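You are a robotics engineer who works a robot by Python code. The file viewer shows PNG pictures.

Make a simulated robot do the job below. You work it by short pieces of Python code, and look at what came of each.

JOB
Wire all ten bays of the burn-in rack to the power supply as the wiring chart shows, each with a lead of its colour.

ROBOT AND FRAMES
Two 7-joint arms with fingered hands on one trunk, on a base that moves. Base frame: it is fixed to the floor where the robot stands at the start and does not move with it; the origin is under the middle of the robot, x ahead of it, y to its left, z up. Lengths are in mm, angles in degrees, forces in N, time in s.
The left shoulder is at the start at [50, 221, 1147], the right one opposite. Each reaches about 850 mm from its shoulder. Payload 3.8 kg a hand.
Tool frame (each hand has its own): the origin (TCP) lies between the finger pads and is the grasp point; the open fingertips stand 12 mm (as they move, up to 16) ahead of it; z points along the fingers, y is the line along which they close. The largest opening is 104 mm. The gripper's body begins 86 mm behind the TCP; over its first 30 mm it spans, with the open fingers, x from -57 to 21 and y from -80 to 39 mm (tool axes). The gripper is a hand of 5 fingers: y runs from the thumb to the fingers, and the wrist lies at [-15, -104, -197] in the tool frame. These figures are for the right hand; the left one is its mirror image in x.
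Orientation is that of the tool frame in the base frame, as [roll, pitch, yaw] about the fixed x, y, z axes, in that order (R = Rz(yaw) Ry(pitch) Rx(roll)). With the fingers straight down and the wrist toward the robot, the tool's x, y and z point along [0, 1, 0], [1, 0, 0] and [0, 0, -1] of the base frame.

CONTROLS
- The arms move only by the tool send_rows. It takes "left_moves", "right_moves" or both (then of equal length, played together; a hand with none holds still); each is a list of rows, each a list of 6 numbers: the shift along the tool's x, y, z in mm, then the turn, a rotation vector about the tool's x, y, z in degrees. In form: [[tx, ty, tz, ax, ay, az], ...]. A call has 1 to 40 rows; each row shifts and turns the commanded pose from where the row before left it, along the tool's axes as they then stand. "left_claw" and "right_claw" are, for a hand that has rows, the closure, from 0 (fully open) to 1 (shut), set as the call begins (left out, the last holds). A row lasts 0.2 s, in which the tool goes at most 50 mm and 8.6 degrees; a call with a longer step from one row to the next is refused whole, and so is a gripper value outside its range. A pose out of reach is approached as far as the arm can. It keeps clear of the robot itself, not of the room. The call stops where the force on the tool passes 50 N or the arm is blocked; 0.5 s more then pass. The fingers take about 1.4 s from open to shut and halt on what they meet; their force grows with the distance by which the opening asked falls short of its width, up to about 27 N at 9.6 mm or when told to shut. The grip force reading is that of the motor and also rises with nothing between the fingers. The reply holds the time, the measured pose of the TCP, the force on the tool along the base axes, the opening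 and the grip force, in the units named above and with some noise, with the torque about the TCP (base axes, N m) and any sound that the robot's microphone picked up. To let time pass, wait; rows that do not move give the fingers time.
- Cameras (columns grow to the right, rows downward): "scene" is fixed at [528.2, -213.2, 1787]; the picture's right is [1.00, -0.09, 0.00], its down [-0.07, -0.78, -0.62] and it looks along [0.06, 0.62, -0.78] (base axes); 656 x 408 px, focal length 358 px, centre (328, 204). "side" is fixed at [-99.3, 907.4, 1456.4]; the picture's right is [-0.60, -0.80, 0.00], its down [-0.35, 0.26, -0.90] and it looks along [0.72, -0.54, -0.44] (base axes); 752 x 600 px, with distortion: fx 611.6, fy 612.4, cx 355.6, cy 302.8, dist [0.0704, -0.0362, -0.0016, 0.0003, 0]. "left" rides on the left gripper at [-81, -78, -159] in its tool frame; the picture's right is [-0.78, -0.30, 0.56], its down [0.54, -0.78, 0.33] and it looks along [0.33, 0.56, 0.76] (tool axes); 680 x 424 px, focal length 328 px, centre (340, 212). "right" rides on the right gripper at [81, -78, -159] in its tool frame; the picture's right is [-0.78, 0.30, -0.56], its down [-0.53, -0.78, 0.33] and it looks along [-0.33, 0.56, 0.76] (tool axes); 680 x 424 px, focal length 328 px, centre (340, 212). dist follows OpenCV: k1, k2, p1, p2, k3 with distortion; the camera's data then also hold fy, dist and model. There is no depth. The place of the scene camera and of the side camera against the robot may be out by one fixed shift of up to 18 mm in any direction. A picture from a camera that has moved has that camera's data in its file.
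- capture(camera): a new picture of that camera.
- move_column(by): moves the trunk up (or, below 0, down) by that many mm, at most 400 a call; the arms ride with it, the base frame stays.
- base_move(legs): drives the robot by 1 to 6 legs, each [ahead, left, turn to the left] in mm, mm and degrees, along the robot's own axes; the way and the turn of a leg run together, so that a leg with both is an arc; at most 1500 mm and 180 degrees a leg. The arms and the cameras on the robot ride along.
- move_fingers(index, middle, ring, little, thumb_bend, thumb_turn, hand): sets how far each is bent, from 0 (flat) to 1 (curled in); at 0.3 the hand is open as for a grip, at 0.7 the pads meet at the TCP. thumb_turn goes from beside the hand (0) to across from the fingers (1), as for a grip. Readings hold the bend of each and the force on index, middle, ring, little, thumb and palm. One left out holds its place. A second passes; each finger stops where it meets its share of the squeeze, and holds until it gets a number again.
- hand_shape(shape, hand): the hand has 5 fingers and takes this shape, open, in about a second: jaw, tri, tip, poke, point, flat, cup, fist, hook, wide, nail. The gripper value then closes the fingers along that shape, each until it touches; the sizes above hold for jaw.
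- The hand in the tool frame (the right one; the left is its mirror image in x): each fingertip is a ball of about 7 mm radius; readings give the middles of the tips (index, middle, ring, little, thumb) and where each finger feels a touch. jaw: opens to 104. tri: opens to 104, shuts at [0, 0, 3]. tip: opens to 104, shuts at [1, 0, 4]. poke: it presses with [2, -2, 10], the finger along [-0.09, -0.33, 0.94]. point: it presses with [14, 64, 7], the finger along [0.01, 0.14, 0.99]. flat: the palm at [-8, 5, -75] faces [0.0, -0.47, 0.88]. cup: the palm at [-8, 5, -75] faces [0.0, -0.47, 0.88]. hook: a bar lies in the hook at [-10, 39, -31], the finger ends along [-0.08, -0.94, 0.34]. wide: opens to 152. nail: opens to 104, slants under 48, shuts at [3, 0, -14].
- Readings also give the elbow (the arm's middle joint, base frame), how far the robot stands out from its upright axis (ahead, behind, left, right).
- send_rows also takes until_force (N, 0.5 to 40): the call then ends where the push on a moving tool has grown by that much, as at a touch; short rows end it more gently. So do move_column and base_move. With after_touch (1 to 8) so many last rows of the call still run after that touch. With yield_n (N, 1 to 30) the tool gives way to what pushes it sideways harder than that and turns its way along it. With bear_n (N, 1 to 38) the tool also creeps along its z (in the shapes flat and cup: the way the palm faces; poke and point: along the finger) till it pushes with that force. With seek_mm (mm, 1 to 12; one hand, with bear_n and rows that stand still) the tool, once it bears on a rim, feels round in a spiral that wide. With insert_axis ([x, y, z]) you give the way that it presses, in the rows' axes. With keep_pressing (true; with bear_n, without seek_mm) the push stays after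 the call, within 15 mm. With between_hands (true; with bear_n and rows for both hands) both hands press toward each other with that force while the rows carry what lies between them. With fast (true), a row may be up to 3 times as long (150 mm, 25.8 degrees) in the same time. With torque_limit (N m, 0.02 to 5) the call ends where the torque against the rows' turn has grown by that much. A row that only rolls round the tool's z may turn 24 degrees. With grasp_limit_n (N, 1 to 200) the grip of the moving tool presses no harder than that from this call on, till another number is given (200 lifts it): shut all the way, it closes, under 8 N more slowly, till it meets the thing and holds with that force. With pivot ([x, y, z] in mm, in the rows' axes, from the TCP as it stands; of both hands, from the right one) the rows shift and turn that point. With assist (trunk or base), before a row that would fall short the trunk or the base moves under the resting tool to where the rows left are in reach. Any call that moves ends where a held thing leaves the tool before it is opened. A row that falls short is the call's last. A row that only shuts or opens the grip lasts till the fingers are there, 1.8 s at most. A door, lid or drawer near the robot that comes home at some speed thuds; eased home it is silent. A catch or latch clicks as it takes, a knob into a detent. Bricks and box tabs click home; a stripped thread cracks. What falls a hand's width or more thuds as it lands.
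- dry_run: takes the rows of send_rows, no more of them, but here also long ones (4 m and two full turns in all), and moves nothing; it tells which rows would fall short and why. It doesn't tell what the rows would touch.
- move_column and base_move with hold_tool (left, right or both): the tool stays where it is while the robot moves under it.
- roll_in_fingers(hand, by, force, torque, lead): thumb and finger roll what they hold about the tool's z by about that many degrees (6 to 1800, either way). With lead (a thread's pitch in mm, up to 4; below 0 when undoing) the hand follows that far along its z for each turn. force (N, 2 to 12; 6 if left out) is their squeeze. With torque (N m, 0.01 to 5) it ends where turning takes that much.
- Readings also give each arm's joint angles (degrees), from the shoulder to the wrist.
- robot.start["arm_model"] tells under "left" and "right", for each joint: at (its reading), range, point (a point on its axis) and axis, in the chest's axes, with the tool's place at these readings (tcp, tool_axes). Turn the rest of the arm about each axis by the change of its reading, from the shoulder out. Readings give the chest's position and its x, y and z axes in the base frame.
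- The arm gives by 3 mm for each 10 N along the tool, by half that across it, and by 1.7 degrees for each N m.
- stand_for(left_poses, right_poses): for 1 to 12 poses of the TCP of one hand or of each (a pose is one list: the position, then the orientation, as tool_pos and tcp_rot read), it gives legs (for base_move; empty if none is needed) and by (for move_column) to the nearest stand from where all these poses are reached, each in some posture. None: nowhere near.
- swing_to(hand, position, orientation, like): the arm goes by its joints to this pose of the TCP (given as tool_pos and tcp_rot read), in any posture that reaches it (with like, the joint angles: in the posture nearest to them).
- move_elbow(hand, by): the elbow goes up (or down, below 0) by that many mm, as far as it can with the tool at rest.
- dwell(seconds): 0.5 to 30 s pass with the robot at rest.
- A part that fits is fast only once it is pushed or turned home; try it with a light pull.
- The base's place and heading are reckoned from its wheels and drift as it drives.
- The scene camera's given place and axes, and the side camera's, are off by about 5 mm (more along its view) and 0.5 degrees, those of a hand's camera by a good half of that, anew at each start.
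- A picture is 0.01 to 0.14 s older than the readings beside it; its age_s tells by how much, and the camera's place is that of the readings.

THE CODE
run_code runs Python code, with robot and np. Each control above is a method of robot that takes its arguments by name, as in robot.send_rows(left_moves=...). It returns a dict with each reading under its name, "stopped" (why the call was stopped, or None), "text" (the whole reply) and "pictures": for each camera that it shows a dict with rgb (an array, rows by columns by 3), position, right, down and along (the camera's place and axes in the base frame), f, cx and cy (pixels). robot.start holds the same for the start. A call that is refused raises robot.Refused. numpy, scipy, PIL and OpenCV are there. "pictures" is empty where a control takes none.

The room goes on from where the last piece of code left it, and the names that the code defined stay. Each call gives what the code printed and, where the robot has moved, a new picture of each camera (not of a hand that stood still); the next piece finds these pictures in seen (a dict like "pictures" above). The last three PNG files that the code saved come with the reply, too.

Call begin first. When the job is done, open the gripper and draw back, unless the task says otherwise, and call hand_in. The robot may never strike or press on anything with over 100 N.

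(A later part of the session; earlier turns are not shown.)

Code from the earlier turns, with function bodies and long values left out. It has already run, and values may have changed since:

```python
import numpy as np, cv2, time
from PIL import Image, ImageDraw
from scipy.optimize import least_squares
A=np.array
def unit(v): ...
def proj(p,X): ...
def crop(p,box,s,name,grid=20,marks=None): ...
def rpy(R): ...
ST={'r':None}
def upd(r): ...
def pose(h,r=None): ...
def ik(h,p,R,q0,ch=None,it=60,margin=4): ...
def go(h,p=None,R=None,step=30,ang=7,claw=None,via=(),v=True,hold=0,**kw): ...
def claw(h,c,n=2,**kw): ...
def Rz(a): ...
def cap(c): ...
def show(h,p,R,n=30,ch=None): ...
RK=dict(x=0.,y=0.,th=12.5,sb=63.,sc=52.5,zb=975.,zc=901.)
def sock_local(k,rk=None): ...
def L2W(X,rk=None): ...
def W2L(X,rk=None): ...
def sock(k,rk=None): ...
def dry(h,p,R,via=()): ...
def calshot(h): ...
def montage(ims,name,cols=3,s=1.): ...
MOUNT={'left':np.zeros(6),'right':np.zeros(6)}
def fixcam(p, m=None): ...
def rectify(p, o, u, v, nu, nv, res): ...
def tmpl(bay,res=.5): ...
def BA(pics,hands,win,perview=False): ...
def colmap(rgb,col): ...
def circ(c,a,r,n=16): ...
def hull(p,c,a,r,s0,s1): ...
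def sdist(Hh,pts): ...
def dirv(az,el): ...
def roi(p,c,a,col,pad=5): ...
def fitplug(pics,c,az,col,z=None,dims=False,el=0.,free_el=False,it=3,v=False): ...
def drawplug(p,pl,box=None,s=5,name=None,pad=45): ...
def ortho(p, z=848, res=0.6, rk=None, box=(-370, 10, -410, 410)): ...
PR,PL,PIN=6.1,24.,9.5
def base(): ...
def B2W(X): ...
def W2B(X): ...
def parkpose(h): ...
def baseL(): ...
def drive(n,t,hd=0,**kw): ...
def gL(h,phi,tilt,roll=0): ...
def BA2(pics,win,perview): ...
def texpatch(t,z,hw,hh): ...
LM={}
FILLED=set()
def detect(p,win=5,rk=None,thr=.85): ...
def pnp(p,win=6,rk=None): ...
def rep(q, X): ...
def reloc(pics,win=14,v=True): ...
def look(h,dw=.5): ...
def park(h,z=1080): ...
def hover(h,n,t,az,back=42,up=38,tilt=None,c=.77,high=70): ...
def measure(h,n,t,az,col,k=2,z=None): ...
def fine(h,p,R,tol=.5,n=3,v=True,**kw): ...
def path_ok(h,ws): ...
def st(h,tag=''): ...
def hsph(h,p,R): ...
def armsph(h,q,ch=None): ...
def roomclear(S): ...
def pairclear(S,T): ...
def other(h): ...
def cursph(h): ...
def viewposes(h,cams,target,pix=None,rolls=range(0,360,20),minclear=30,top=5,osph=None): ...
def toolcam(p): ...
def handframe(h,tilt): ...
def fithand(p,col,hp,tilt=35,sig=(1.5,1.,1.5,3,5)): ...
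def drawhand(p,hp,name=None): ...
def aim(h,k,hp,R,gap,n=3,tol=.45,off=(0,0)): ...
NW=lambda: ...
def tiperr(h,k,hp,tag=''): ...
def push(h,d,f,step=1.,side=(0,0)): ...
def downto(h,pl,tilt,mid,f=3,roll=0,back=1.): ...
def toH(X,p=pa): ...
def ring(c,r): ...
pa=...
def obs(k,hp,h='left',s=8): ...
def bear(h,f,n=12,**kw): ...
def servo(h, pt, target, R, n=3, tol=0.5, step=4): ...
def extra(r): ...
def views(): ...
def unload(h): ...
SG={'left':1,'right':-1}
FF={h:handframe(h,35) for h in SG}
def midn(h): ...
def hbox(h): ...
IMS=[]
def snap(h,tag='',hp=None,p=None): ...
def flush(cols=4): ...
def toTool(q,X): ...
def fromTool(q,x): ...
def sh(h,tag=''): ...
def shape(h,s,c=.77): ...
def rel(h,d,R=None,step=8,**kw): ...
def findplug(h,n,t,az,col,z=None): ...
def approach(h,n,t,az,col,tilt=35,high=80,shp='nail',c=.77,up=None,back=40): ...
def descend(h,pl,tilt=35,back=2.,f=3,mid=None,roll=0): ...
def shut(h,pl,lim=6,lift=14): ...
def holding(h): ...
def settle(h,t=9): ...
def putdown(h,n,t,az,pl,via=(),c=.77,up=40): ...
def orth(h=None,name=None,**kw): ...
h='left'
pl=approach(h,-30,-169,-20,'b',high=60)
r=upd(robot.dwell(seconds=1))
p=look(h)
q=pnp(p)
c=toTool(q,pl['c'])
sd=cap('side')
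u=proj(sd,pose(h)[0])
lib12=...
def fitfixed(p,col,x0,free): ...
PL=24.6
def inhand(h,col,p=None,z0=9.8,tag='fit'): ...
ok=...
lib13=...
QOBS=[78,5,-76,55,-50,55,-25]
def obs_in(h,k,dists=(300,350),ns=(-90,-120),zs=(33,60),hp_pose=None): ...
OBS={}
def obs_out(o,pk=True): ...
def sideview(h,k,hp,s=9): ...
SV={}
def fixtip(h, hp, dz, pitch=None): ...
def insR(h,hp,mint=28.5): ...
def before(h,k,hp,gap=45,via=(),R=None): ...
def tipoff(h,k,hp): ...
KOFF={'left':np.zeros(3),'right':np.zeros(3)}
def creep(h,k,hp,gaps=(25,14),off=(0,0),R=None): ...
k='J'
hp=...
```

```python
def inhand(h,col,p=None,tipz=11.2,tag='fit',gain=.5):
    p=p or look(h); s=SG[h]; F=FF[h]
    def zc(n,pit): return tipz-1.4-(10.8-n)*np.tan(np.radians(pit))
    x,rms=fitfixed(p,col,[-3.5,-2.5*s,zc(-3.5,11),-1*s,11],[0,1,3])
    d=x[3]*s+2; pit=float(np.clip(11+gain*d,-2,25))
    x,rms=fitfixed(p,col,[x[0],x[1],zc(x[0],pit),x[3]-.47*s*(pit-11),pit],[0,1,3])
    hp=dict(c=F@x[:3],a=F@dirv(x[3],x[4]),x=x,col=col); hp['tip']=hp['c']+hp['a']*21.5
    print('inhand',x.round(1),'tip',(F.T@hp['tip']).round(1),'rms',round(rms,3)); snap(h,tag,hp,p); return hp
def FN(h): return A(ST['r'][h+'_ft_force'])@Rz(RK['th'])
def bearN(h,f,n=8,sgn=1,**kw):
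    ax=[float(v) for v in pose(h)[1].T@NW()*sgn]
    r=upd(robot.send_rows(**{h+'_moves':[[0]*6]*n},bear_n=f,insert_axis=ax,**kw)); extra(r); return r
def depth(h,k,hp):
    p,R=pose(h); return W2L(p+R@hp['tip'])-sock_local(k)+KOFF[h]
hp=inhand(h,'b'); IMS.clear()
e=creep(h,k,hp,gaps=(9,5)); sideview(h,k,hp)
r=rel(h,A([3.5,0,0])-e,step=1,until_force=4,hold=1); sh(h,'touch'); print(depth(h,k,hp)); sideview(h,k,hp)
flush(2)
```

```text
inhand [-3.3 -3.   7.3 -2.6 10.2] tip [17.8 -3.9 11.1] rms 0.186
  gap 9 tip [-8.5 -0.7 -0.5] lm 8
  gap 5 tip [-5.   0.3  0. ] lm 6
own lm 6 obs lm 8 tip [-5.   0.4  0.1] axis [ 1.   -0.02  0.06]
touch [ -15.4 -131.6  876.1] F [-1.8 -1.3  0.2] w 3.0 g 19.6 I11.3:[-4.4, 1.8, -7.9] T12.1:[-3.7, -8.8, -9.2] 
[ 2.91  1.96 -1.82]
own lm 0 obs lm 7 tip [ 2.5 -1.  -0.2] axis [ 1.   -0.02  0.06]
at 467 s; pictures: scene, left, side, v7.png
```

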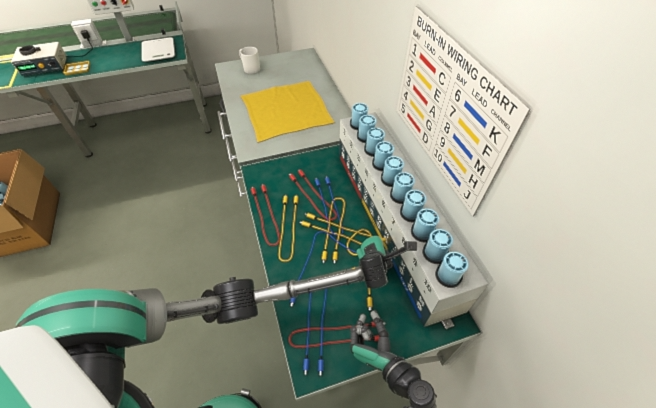

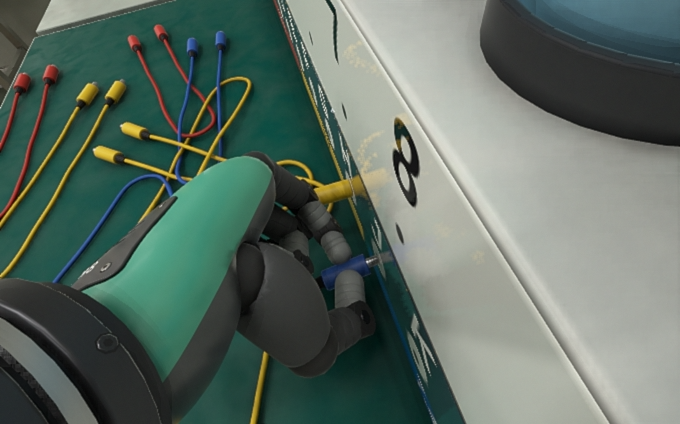

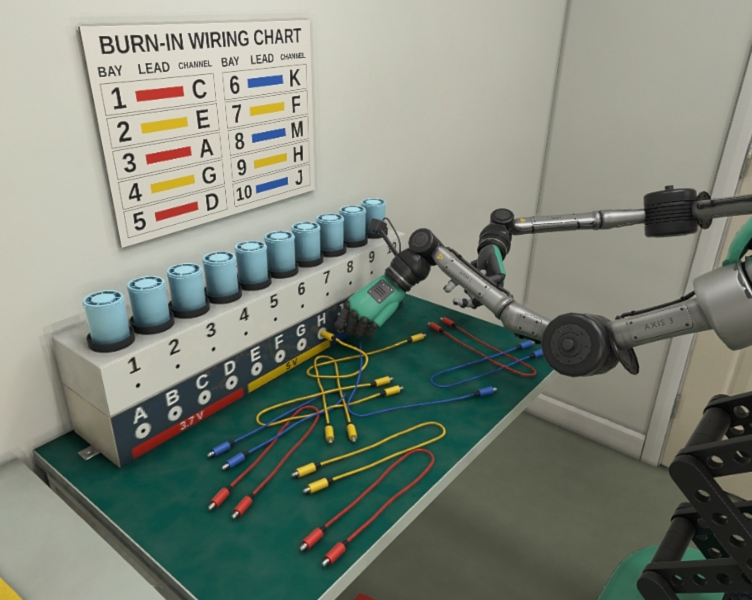

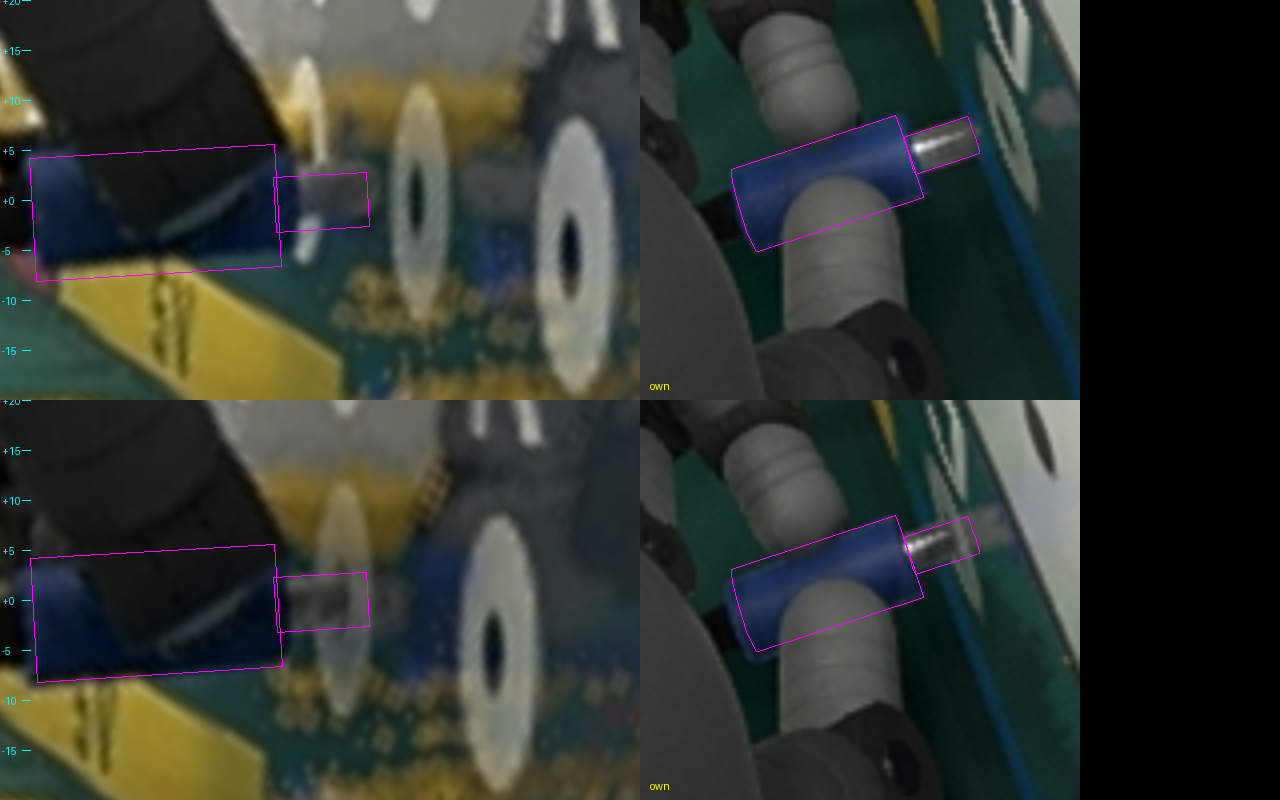

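```python
lib14=r'''
CLS={k:(0 if k[0]=='d' and k[1:].isdigit() else 1 if k.isdigit() else 2 if k[0]=='d' else 3) for k in LM}
def pnp(p,win=6,rk=None):
    rk=rk or RK; m0=MOUNT[p['cam']]; x=np.zeros(10); q=fixcam(p); q['n']=0; q['rk']=dict(rk); nw=Rz(rk['th'])[:,0]
    for w in (win,2):
        o=detect(q,w,rk)
        if len(o)<4 and w==win and win<10: o=detect(q,12,rk)
        if len(o)<4: return q
        S=L2W([LM[k][0] for k in o],rk);U=A(list(o.values())); cl=A([CLS[k] for k in o])
        s=least_squares(lambda x:np.r_[((proj(fixcam(p,m0+x[:6]),S+np.outer(x[6:][cl],nw))-U)/.25).ravel(),x/A([1.3,1.3,1.3,.15,.15,.15,.2,.2,.2,.2])],x,loss='soft_l1',f_scale=1.5); x=s.x
        q=fixcam(p,m0+x[:6]); q['n']=len(o); q['dx']=x; q['rms']=float(np.median(np.abs(s.fun[:-10]))*.25); q['rk']=dict(rk)
    return q
def seatview(h,k,q=None,tag=''):
    q=q or pnp(look(h)); v=proj(q,sock(k)-NW()*16); sp=dict(c=sock(k)-NW()*(PL/2+.8),a=NW())
    im=drawplug(q,sp,box=(v[0]-44,v[1]-33,v[0]+44,v[1]+33),s=5); ImageDraw.Draw(im).text((10,310),k+' '+tag+' lm %d'%q['n'],fill=(255,255,0)); IMS.append(im); return q
def servo(h,pt,target,R,n=3,tol=.7,step=4):
    for i in range(n):
        q=pnp(look(h,.5)); e=W2L(fromTool(q,pt))-target
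        if np.linalg.norm(e)<tol or i==n-1: break
        r=rel(h,-e*(.85 if i else 1),R=R,step=step,hold=1)
        if r['stopped']: break
    print('servo',i,q['n'],e.round(1)); return q,e
def unload(h):
    for i in range(3):
        if FN(h)[0]>-3: break
        bearN(h,1,n=6)
def regrip(h,k,zr=1.2,nr=-39.5):
    unload(h); claw(h,.82,n=3); R=gL(h,0,38); T=sock_local(k)+[nr,0,zr]; m=midn(h)
    r=go(h,L2W(T)-R@m+Rz(RK['th'])@-KOFF[h],R,step=5,ang=3,v=False,hold=1)
    q,e=servo(h,m,T,R); seatview(h,k,q,'in'); return q
def seat(h,k,f=26):
    claw(h,1,n=8,grasp_limit_n=6); sh(h,'relief')
    for ff in (10,f):
        r=bearN(h,ff,n=8); p,R=pose(h); sh(h,'seat%d'%ff)
        if W2L(p+R@midn(h))[0]>-27: print('slipped past'); break
    seatview(h,k,tag='pushed')
    unload(h); claw(h,.82,n=3); FILLED.add(k)
    rel(h,[-6,0,14],step=5); rel(h,[-22,0,4]); seatview(h,k,tag='free')
'''
exec(lib14)
bearN(h,9,n=10,yield_n=1.5); sh(h,'in'); print(depth(h,k,hp)); sideview(h,k,hp)
bearN(h,2,n=7,sgn=-1); sh(h,'pull'); print(depth(h,k,hp))
if FN(h)[0]>1:
    regrip(h,k)
flush(2)
```

```text
in [ -13.5 -131.9  876.8] F [-9.3 -1.8 -0.6] w 2.4 g 24.1 I22.4:[-0.4, 3.3, -7.2] T23.1:[-0.5, -8.1, -8.1] 
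[ 4.77  1.53 -1.14]
own lm 0 obs lm 8 tip [ 6.3 -0.5 -0.3] axis [ 1.   -0.02  0.06]
pull [ -15.3 -133.2  876.5] F [ 0.7 -0.4  1.5] w 1.9 g 11.8 I15.4:[-1.7, 3.1, -7.8] T16.0:[-2.7, -8.4, -9.0] 
[ 2.99  0.22 -1.42]
at 471 s; pictures: scene, side, v8.png
```

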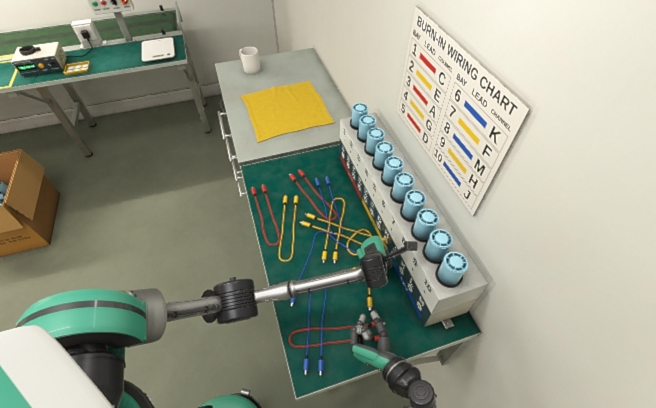

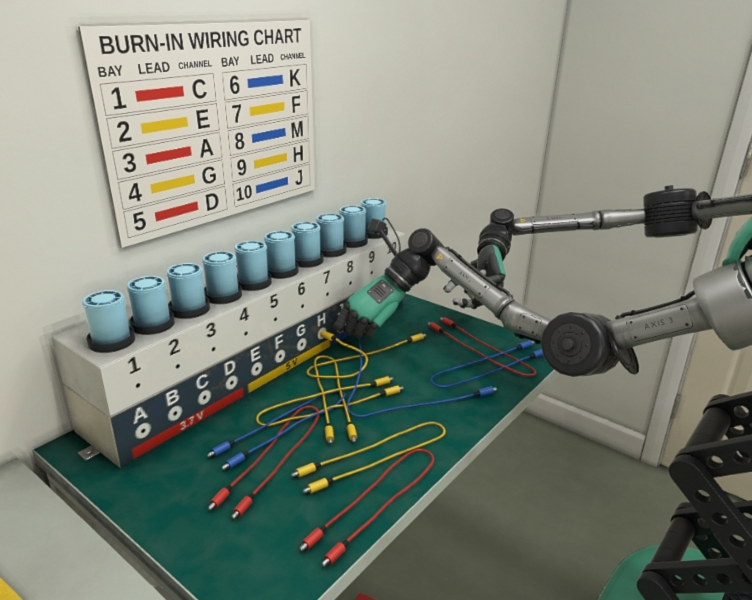

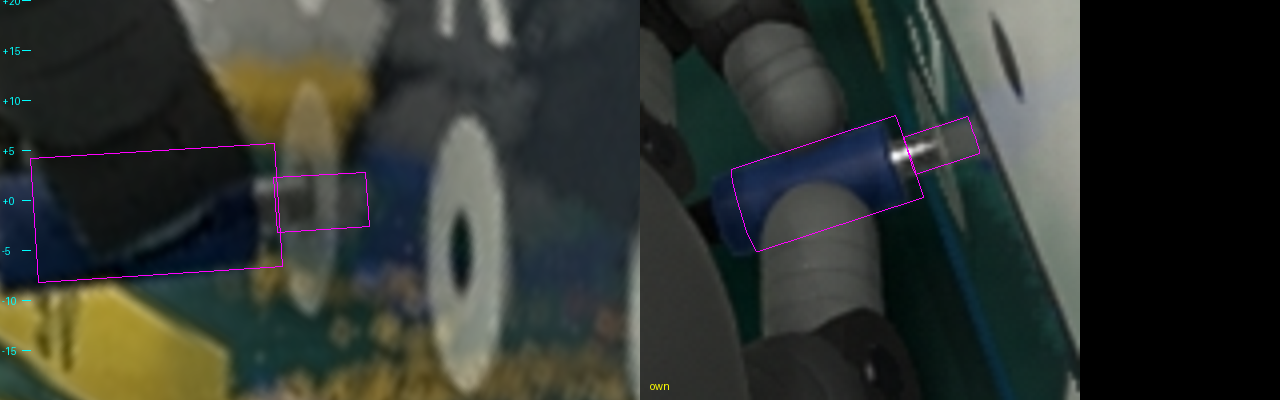

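```python
bearN(h,14,n=12,yield_n=1.5); sh(h,'in'); print(depth(h,k,hp)); sideview(h,k,hp)
unload(h)
bearN(h,2.5,n=8,sgn=-1); upd(robot.dwell(seconds=.6)); sh(h,'pull'); print(depth(h,k,hp)); sideview(h,k,hp)
flush(2)
```

```text
in [  -8.  -131.5  877.3] F [-13.4  -0.6   1.1] w 1.8 g 24.1 I22.2:[0.1, 4.2, -8.0] T24.9:[2.6, -7.7, -7.9] 
[10.29  2.08 -0.69]
own lm 0 obs lm 5 tip [ 9.6 -0.4 -1. ] axis [ 1.   -0.01  0.06]
pull [ -14.1 -131.9  876.5] F [-0.2 -0.4  0. ] w 2.7 g 11.1 I10.7:[0.3, 2.7, -6.8] T10.5:[3.5, -8.5, -7.9] 
[ 4.18  1.61 -1.46]
own lm 0 obs lm 8 tip [ 3.9 -1.8 -1. ] axis [ 1.   -0.02  0.06]
at 479 s; pictures: scene, side, v9.png
```

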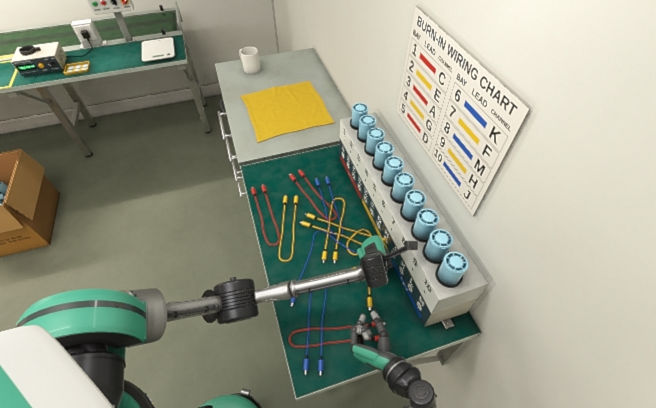

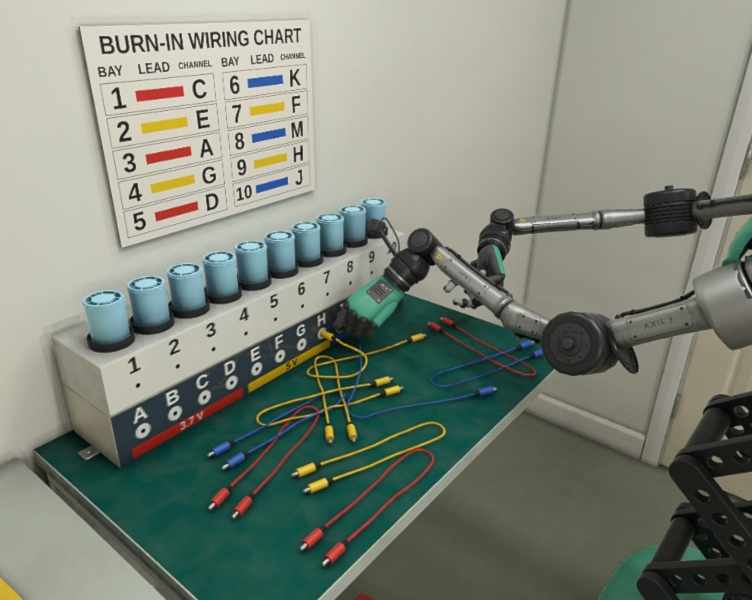

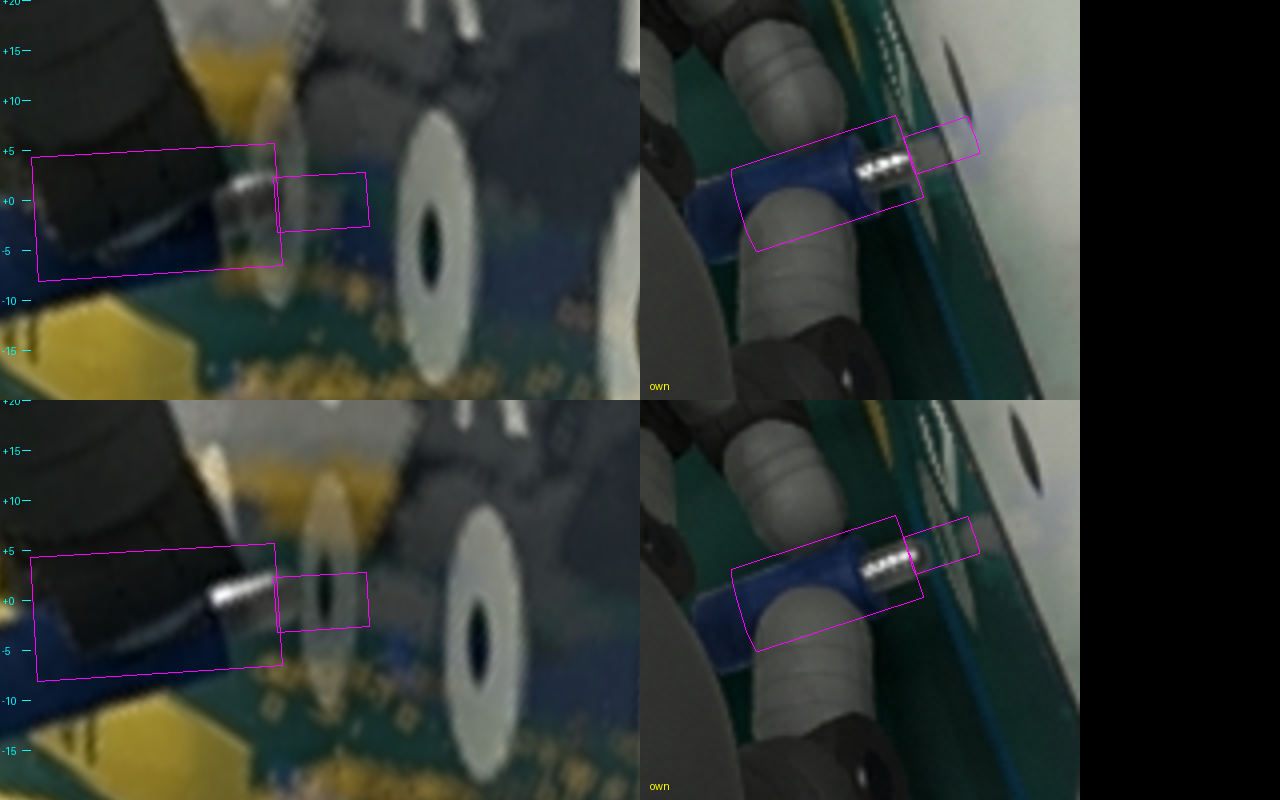

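```python
rel(h,[-25,0,3],step=5)
pl2=dict(tilt=35,ct=FF[h]@A([-9,-3,6.5]))
go(h,L2W([-140,-172,880]),gL(h,-20,30),step=10,ang=4,v=False)
R=gL(h,-25,25); go(h,L2W([-145,-172,856]),R,step=6,v=False)
rel(h,[0,0,-16],step=2,until_force=2); sh(h,'put'); claw(h,.77,n=3); rel(h,[0,0,25])
pl=approach(h,-152,-172,-25,'b',high=0)
if pl:
    descend(h,pl,f=4.5,back=3); ok=shut(h,pl)
    if ok: rel(h,[10,0,15]); ok=settle(h,14); hp=inhand(h,'b')
flush()
```

```text
left at [624.3 240.6 846.1] err [-1.2 -0.3  7.7] 0.1 F [0.9, 0.4, 1.2] w 2.5 STOP stopped in row 8 (left hand): the force on the tool changed by as much as was asked; the commanded pose now lies on the row's line, as far along as the tool got
put [-144.6 -172.1  846.1] F [1.  0.2 1.2] w 2.5 g 13.5 I12.5:[1.4, 4.7, -7.2] T12.1:[3.3, -8.0, -9.1] stopped in row 8 (left hand): the force on the tool changed by as much
q [ 11.  29.  -6. 122.  -3. -84.  93.] elbow [-627.  -93.  898.]
plug [-153.9 -168.4  853. ] az -38.2 lm 7 rep [ 0.  -0.8 -0. ] rms 0.071
down [-152.  -170.6  839.7] F [-0.8 -0.2  3.5] w 23.8 g 0.0 R1.6:[34.5, 24.4, -29.1] L2.3:[45.6, 11.8, -41.0] T0.2:[2.4, -22.1, -6.3] 
plug from pinch (along,left,up) [ 3.2  0.2 -2.3] lm 6 dz -2.3
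shut [-151.6 -170.5  839.4] F [ 0.5 -0.4  2.9] w 5.1 g 5.7 I6.4:[-4.5, 3.9, -12.1] T6.3:[-2.8, -7.9, -13.0] 
lift [-150.1 -170.3  852.7] F [ 1.   0.8 -0.6] w 4.5 g 3.4 I3.5:[-3.0, 3.6, -11.2] T3.4:[-2.5, -8.7, -12.4] 
settled [-140.3 -170.9  867.7] F [ 0.2  0.9 -0.4] w 4.2 g 10.8 I9.8:[-3.7, 3.6, -9.7] T10.0:[-3.9, -7.7, -10.4] 
inhand [-1.3 -1.9  8.2 -5.2  7.9] tip [19.9 -3.8 11.1] rms 0.18
at 520 s; pictures: scene, left, side, v10.png
```

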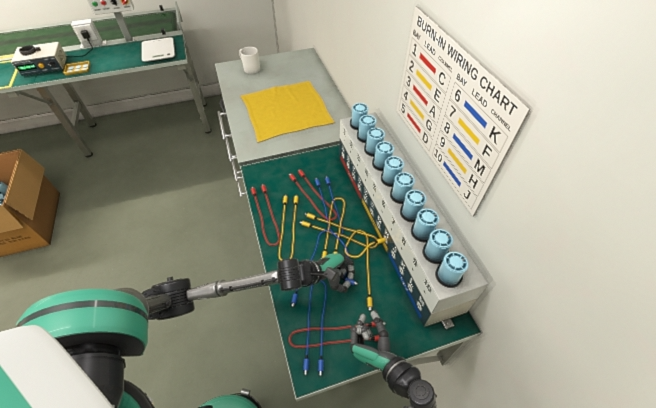

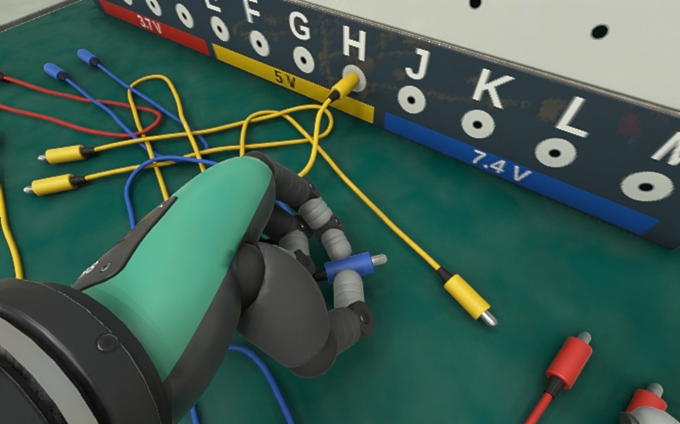

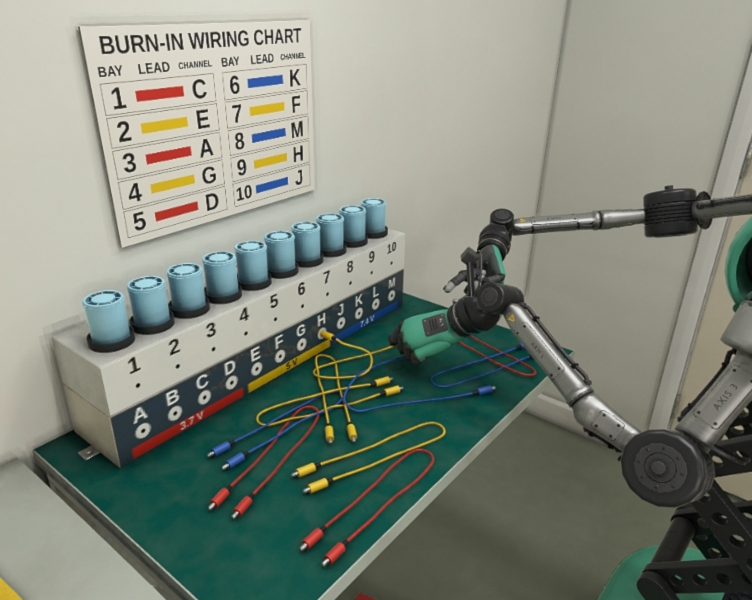

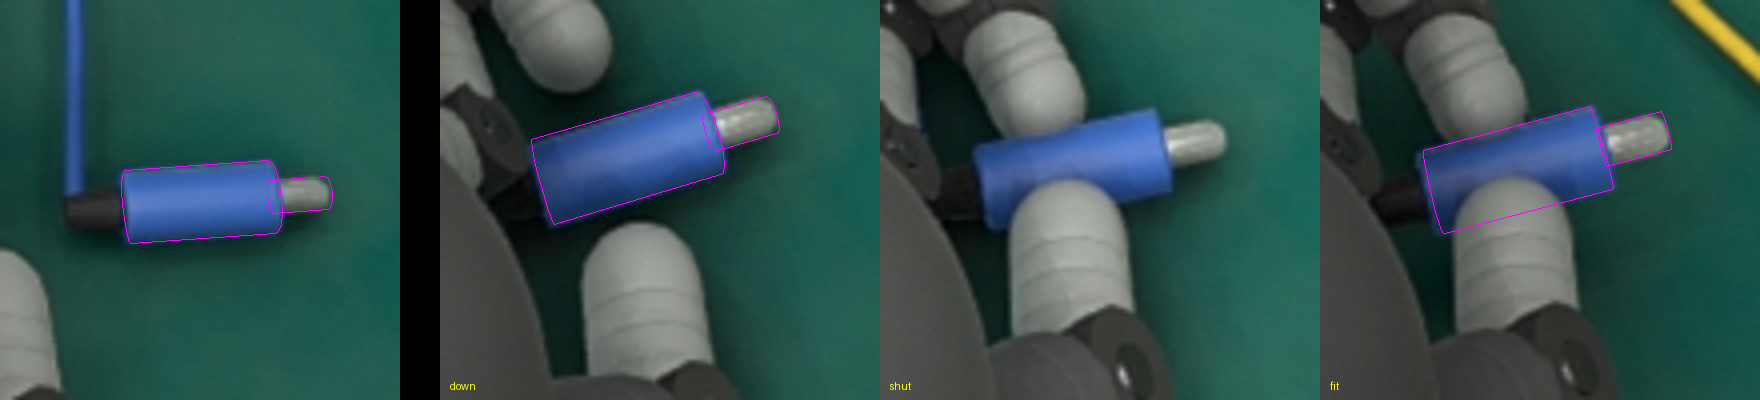

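```python
def insR(h,hp,mint=26.5):
    yaw,pit=hp['x'][3:]; return gL(h,-yaw,max(mint,35-pit-1.5))
if before(h,k,hp):
    hp=inhand(h,'b'); IMS.clear()
    e,q=tipoff(h,k,hp); print(KOFF[h],q['dx'])
    e=creep(h,k,hp,gaps=(22,12),R=insR(h,hp)); print(KOFF[h])
    hp=inhand(h,'b'); IMS.clear(); sideview(h,k,hp)
flush(2)
```

```text
before [ -67.6 -133.5  878.9] F [ 0.7  0.  -0.1] w 4.1 g 10.3 I9.7:[-5.2, 3.8, -9.2] T9.6:[-4.2, -8.0, -10.0] 
q [ 48.  12. -17.  76. -22. -98. 107.] elbow [-467. -182.  955.]
inhand [-1.4 -1.5  8.  -4.5  8.6] tip [19.8 -3.2 11.2] rms 0.198
[-1.25  0.85  1.17] [-1.24 -1.59  0.69  0.09 -0.06 -0.03  0.09 -0.16  0.08 -0.01]
  gap 22 tip [-20.7   1.5  -0.6] lm 8
  gap 12 tip [-11.9  -0.9  -0.2] lm 6
[0.05 1.36 0.91]
inhand [-1.7 -1.8  8.1 -5.5  8. ] tip [19.5 -3.8 11.1] rms 0.196
own lm 6 obs lm 12 tip [-12.3  -1.4  -0.3] axis [ 1.   -0.02 -0.01]
at 529 s; pictures: scene, left, side, v11.png
```

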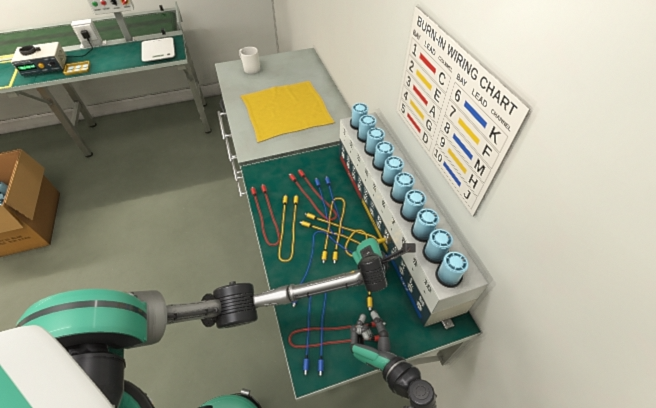

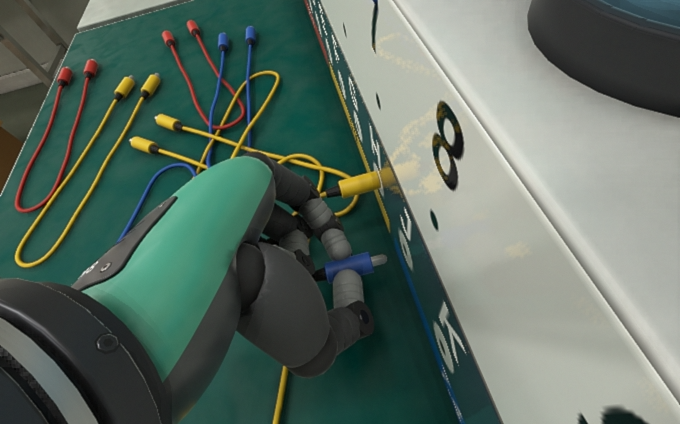

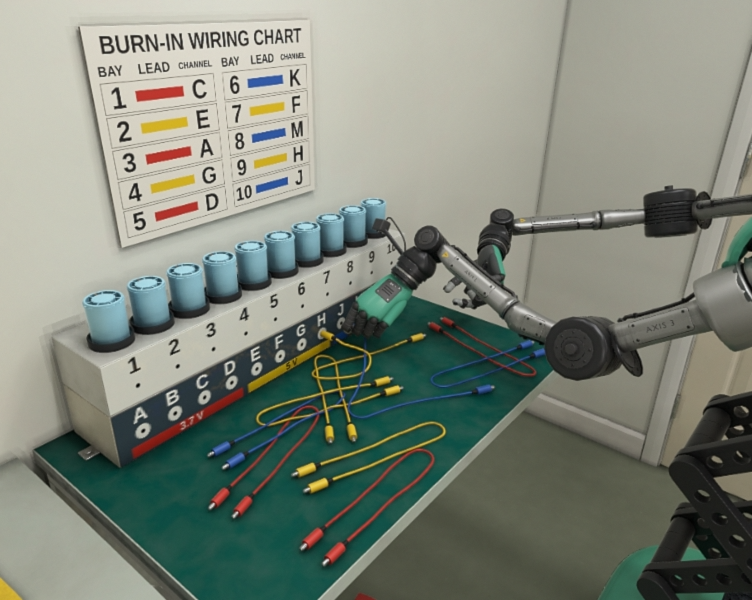

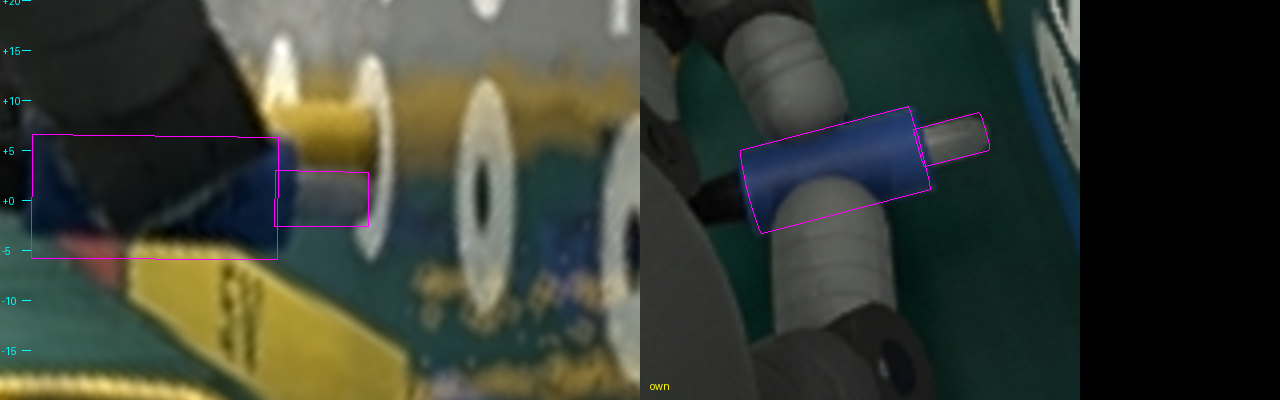

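```python
hp=fixtip(h,hp,.6,-3.5)
e=creep(h,k,hp,gaps=(6,))
r=rel(h,A([3.5,0,0])-e,step=1,until_force=4,hold=1); sh(h,'touch'); print(depth(h,k,hp)); sideview(h,k,hp)
bearN(h,8,n=8,yield_n=1.5); sh(h,'in'); print(depth(h,k,hp)); sideview(h,k,hp)
bearN(h,12,n=8,yield_n=1.5); sh(h,'in'); print(depth(h,k,hp)); sideview(h,k,hp)
flush(2)
```

```text
tip now [19.3 -4.1 11.7] [-3.82  4.45]
  gap 6 tip [-3.9  0.9  0.8] lm 0
touch [ -18.3 -134.1  877.6] F [-1.4  1.1  0.4] w 4.1 g 10.4 I9.9:[-4.1, 3.7, -10.8] T9.2:[-4.7, -8.5, -10.8] 
[ 2.89 -0.63  0.15]
own lm 0 obs lm 7 tip [ 0.1 -1.6 -2.4] axis [ 1.    0.01 -0.07]
in [ -14.6 -134.7  877.6] F [-6.9 -0.8  0. ] w 3.1 g 23.7 I21.3:[-2.5, 3.4, -8.9] T21.0:[-3.5, -9.3, -10.2] 
[ 6.59 -1.14  0.12]
own lm 0 obs lm 5 tip [ 5.8 -3.1 -1.4] axis [ 1.    0.01 -0.07]
in [ -10.4 -133.3  877.2] F [-8.  -0.1 -0.4] w 2.8 g 23.6 I21.9:[-1.9, 4.6, -9.8] T21.1:[-2.3, -8.5, -10.1] 
[10.81  0.21 -0.21]
own lm 0 obs lm 6 tip [ 9.1 -2.  -0.9] axis [ 1.    0.01 -0.07]
at 538 s; pictures: scene, left, side, v12.png
```

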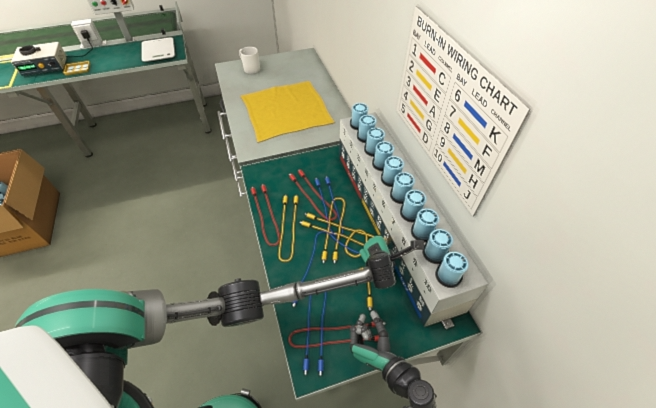

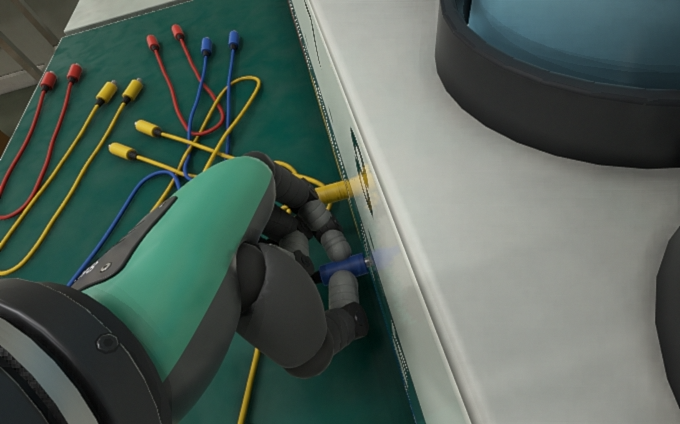

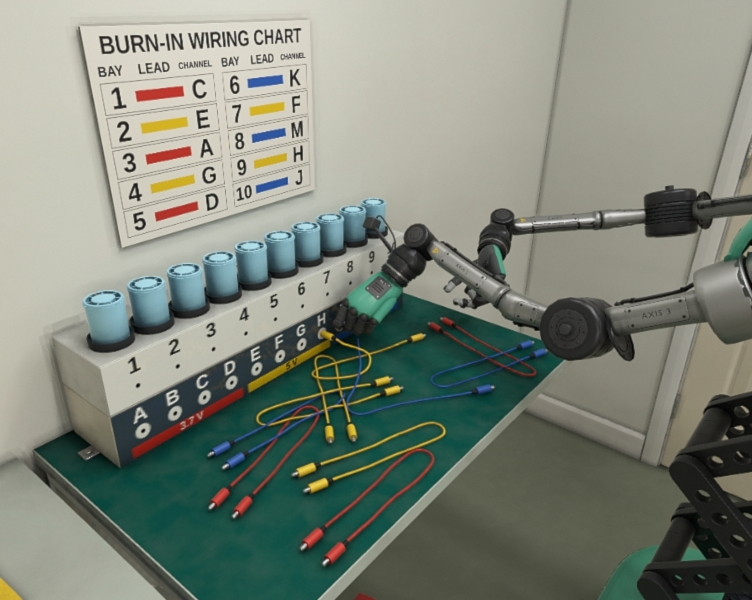

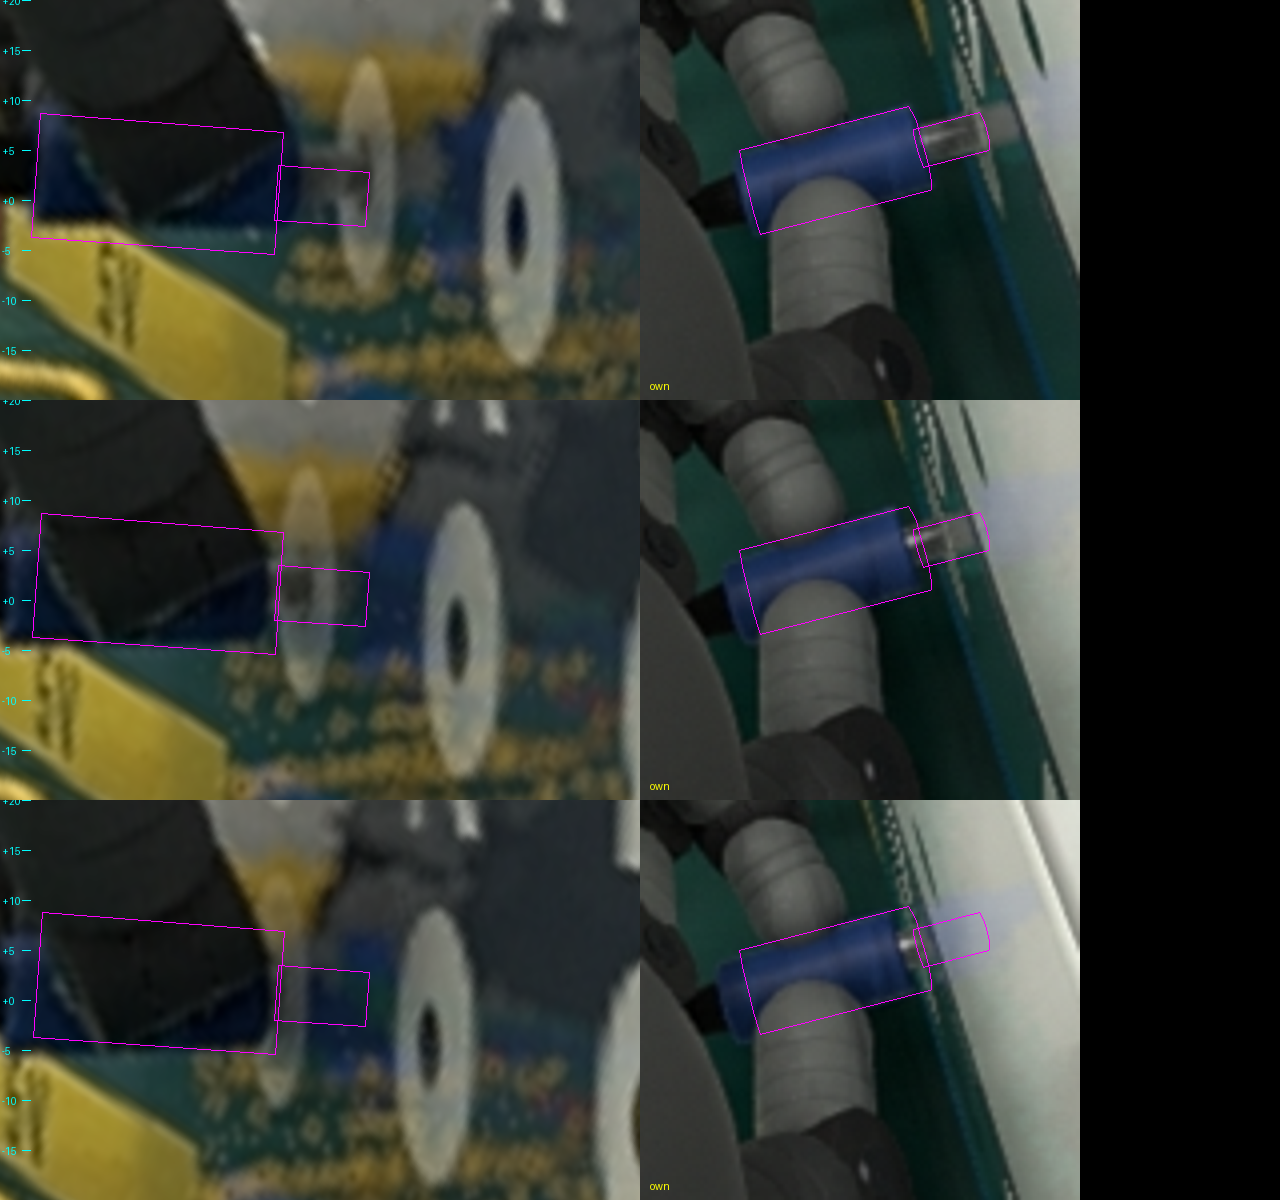

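```python
regrip(h,k,zr=2.,nr=-38.5); seat(h,k); flush(3)
```

```text
servo 2 13 [-0.3  0.2 -0.2]
relief [ -30.  -134.2  875.8] F [-0.6  0.6 -0.5] w 0.6 g 3.0 I3.2:[-4.2, 0.0, -10.7] T2.7:[-3.3, -6.8, -11.9] 
   >> ['heard: snap']
seat10 [ -27.7 -134.9  874.9] F [-8.   1.2  0. ] w 1.3 g 6.0 I9.7:[-7.5, 0.7, -8.5] T5.9:[-2.2, -5.2, -12.6] 
seat26 [ -26.6 -132.5  874.6] F [-27.9   1.3  -0.1] w 2.6 g 5.9 I29.1:[-7.0, 1.0, -7.6] T8.5:[-4.2, -6.0, -11.8]
at 558 s; pictures: scene, left, side, v13.png
```

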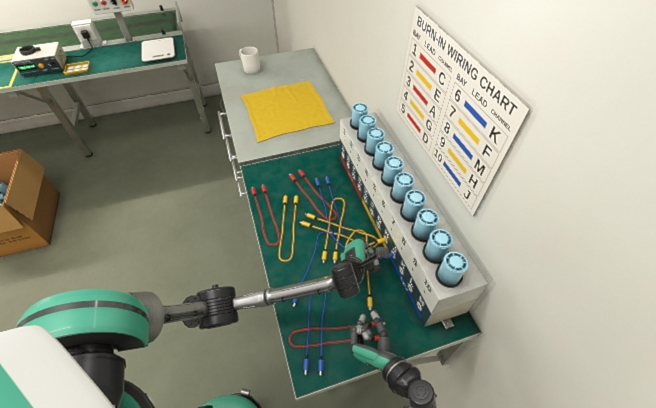

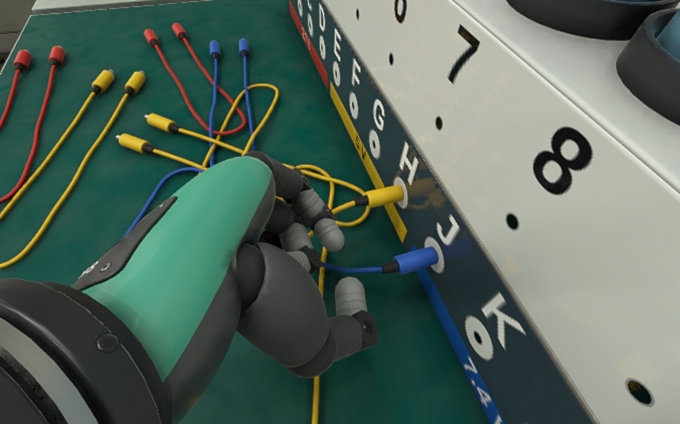

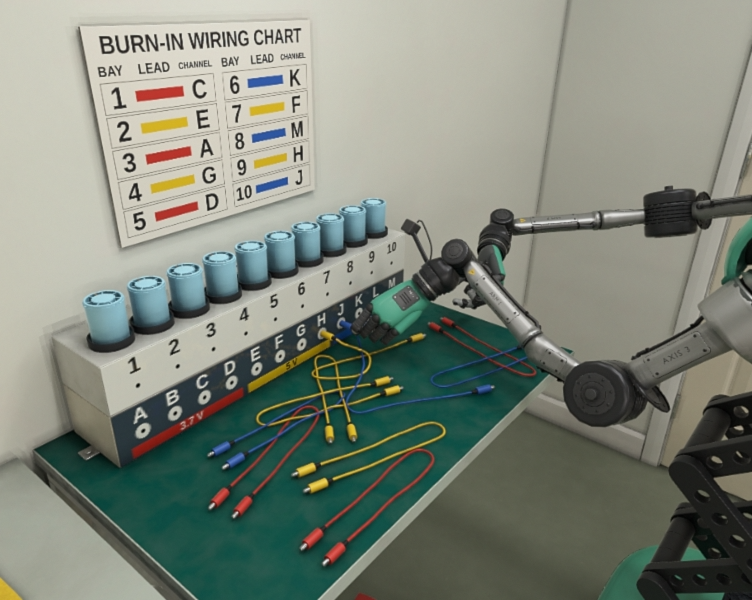

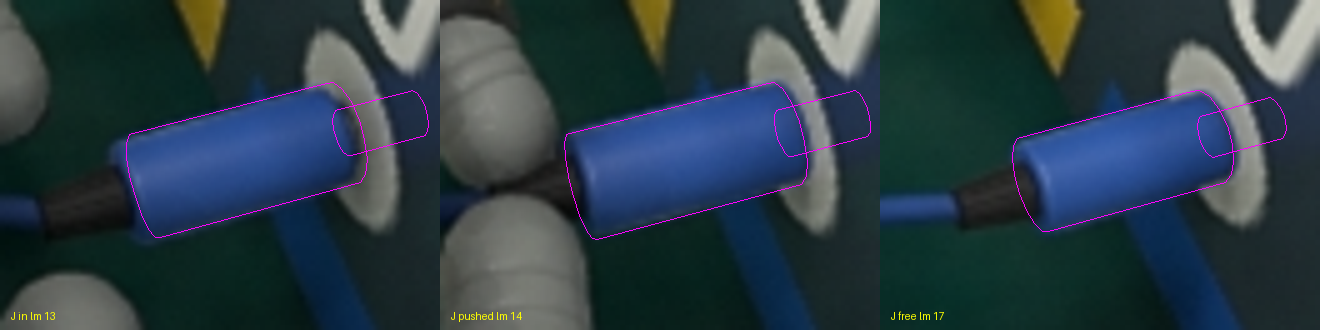

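```python
import inspect
obs_out('right')
print(baseL(), W2L(pose('left')[0]), W2L(pose('right')[0]))
print({k:globals()[k] for k in ['SHP','FILLED','KOFF','FF','MIDN','QP']})
```

```text
park right None [-5.2, 76.1, 36.5, 134.7, 80.3, -72.4, 64.1]
[-724.79 -452.72   -0.41] [ -54.83 -134.    894.2 ] [-297.24 -716.14 1078.6 ]
{'SHP': {'left': 'nail', 'right': 'tip'}, 'FILLED': {'J', 'H'}, 'KOFF': {'left': array([0.09, 1.35, 0.98]), 'right': array([0., 0., 0.])}, 'FF': {'left': array([[-0.82,  0.  , -0.57],
       [ 0.  ,  1.  ,  0.  ],
       [ 0.57,  0.  , -0.82]]), 'right': array([[ 0.82,  0.  ,  0.57],
       [ 0.  , -1.  ,  0.  ],
       [ 0.57,  0.  , -0.82]])}, 'MIDN': array([ -3. ,  -1.5, -14. ]), 'QP': [19, 52, 22, 134, 66, -94, 55]}
at 564 s; pictures: scene, right, side
```

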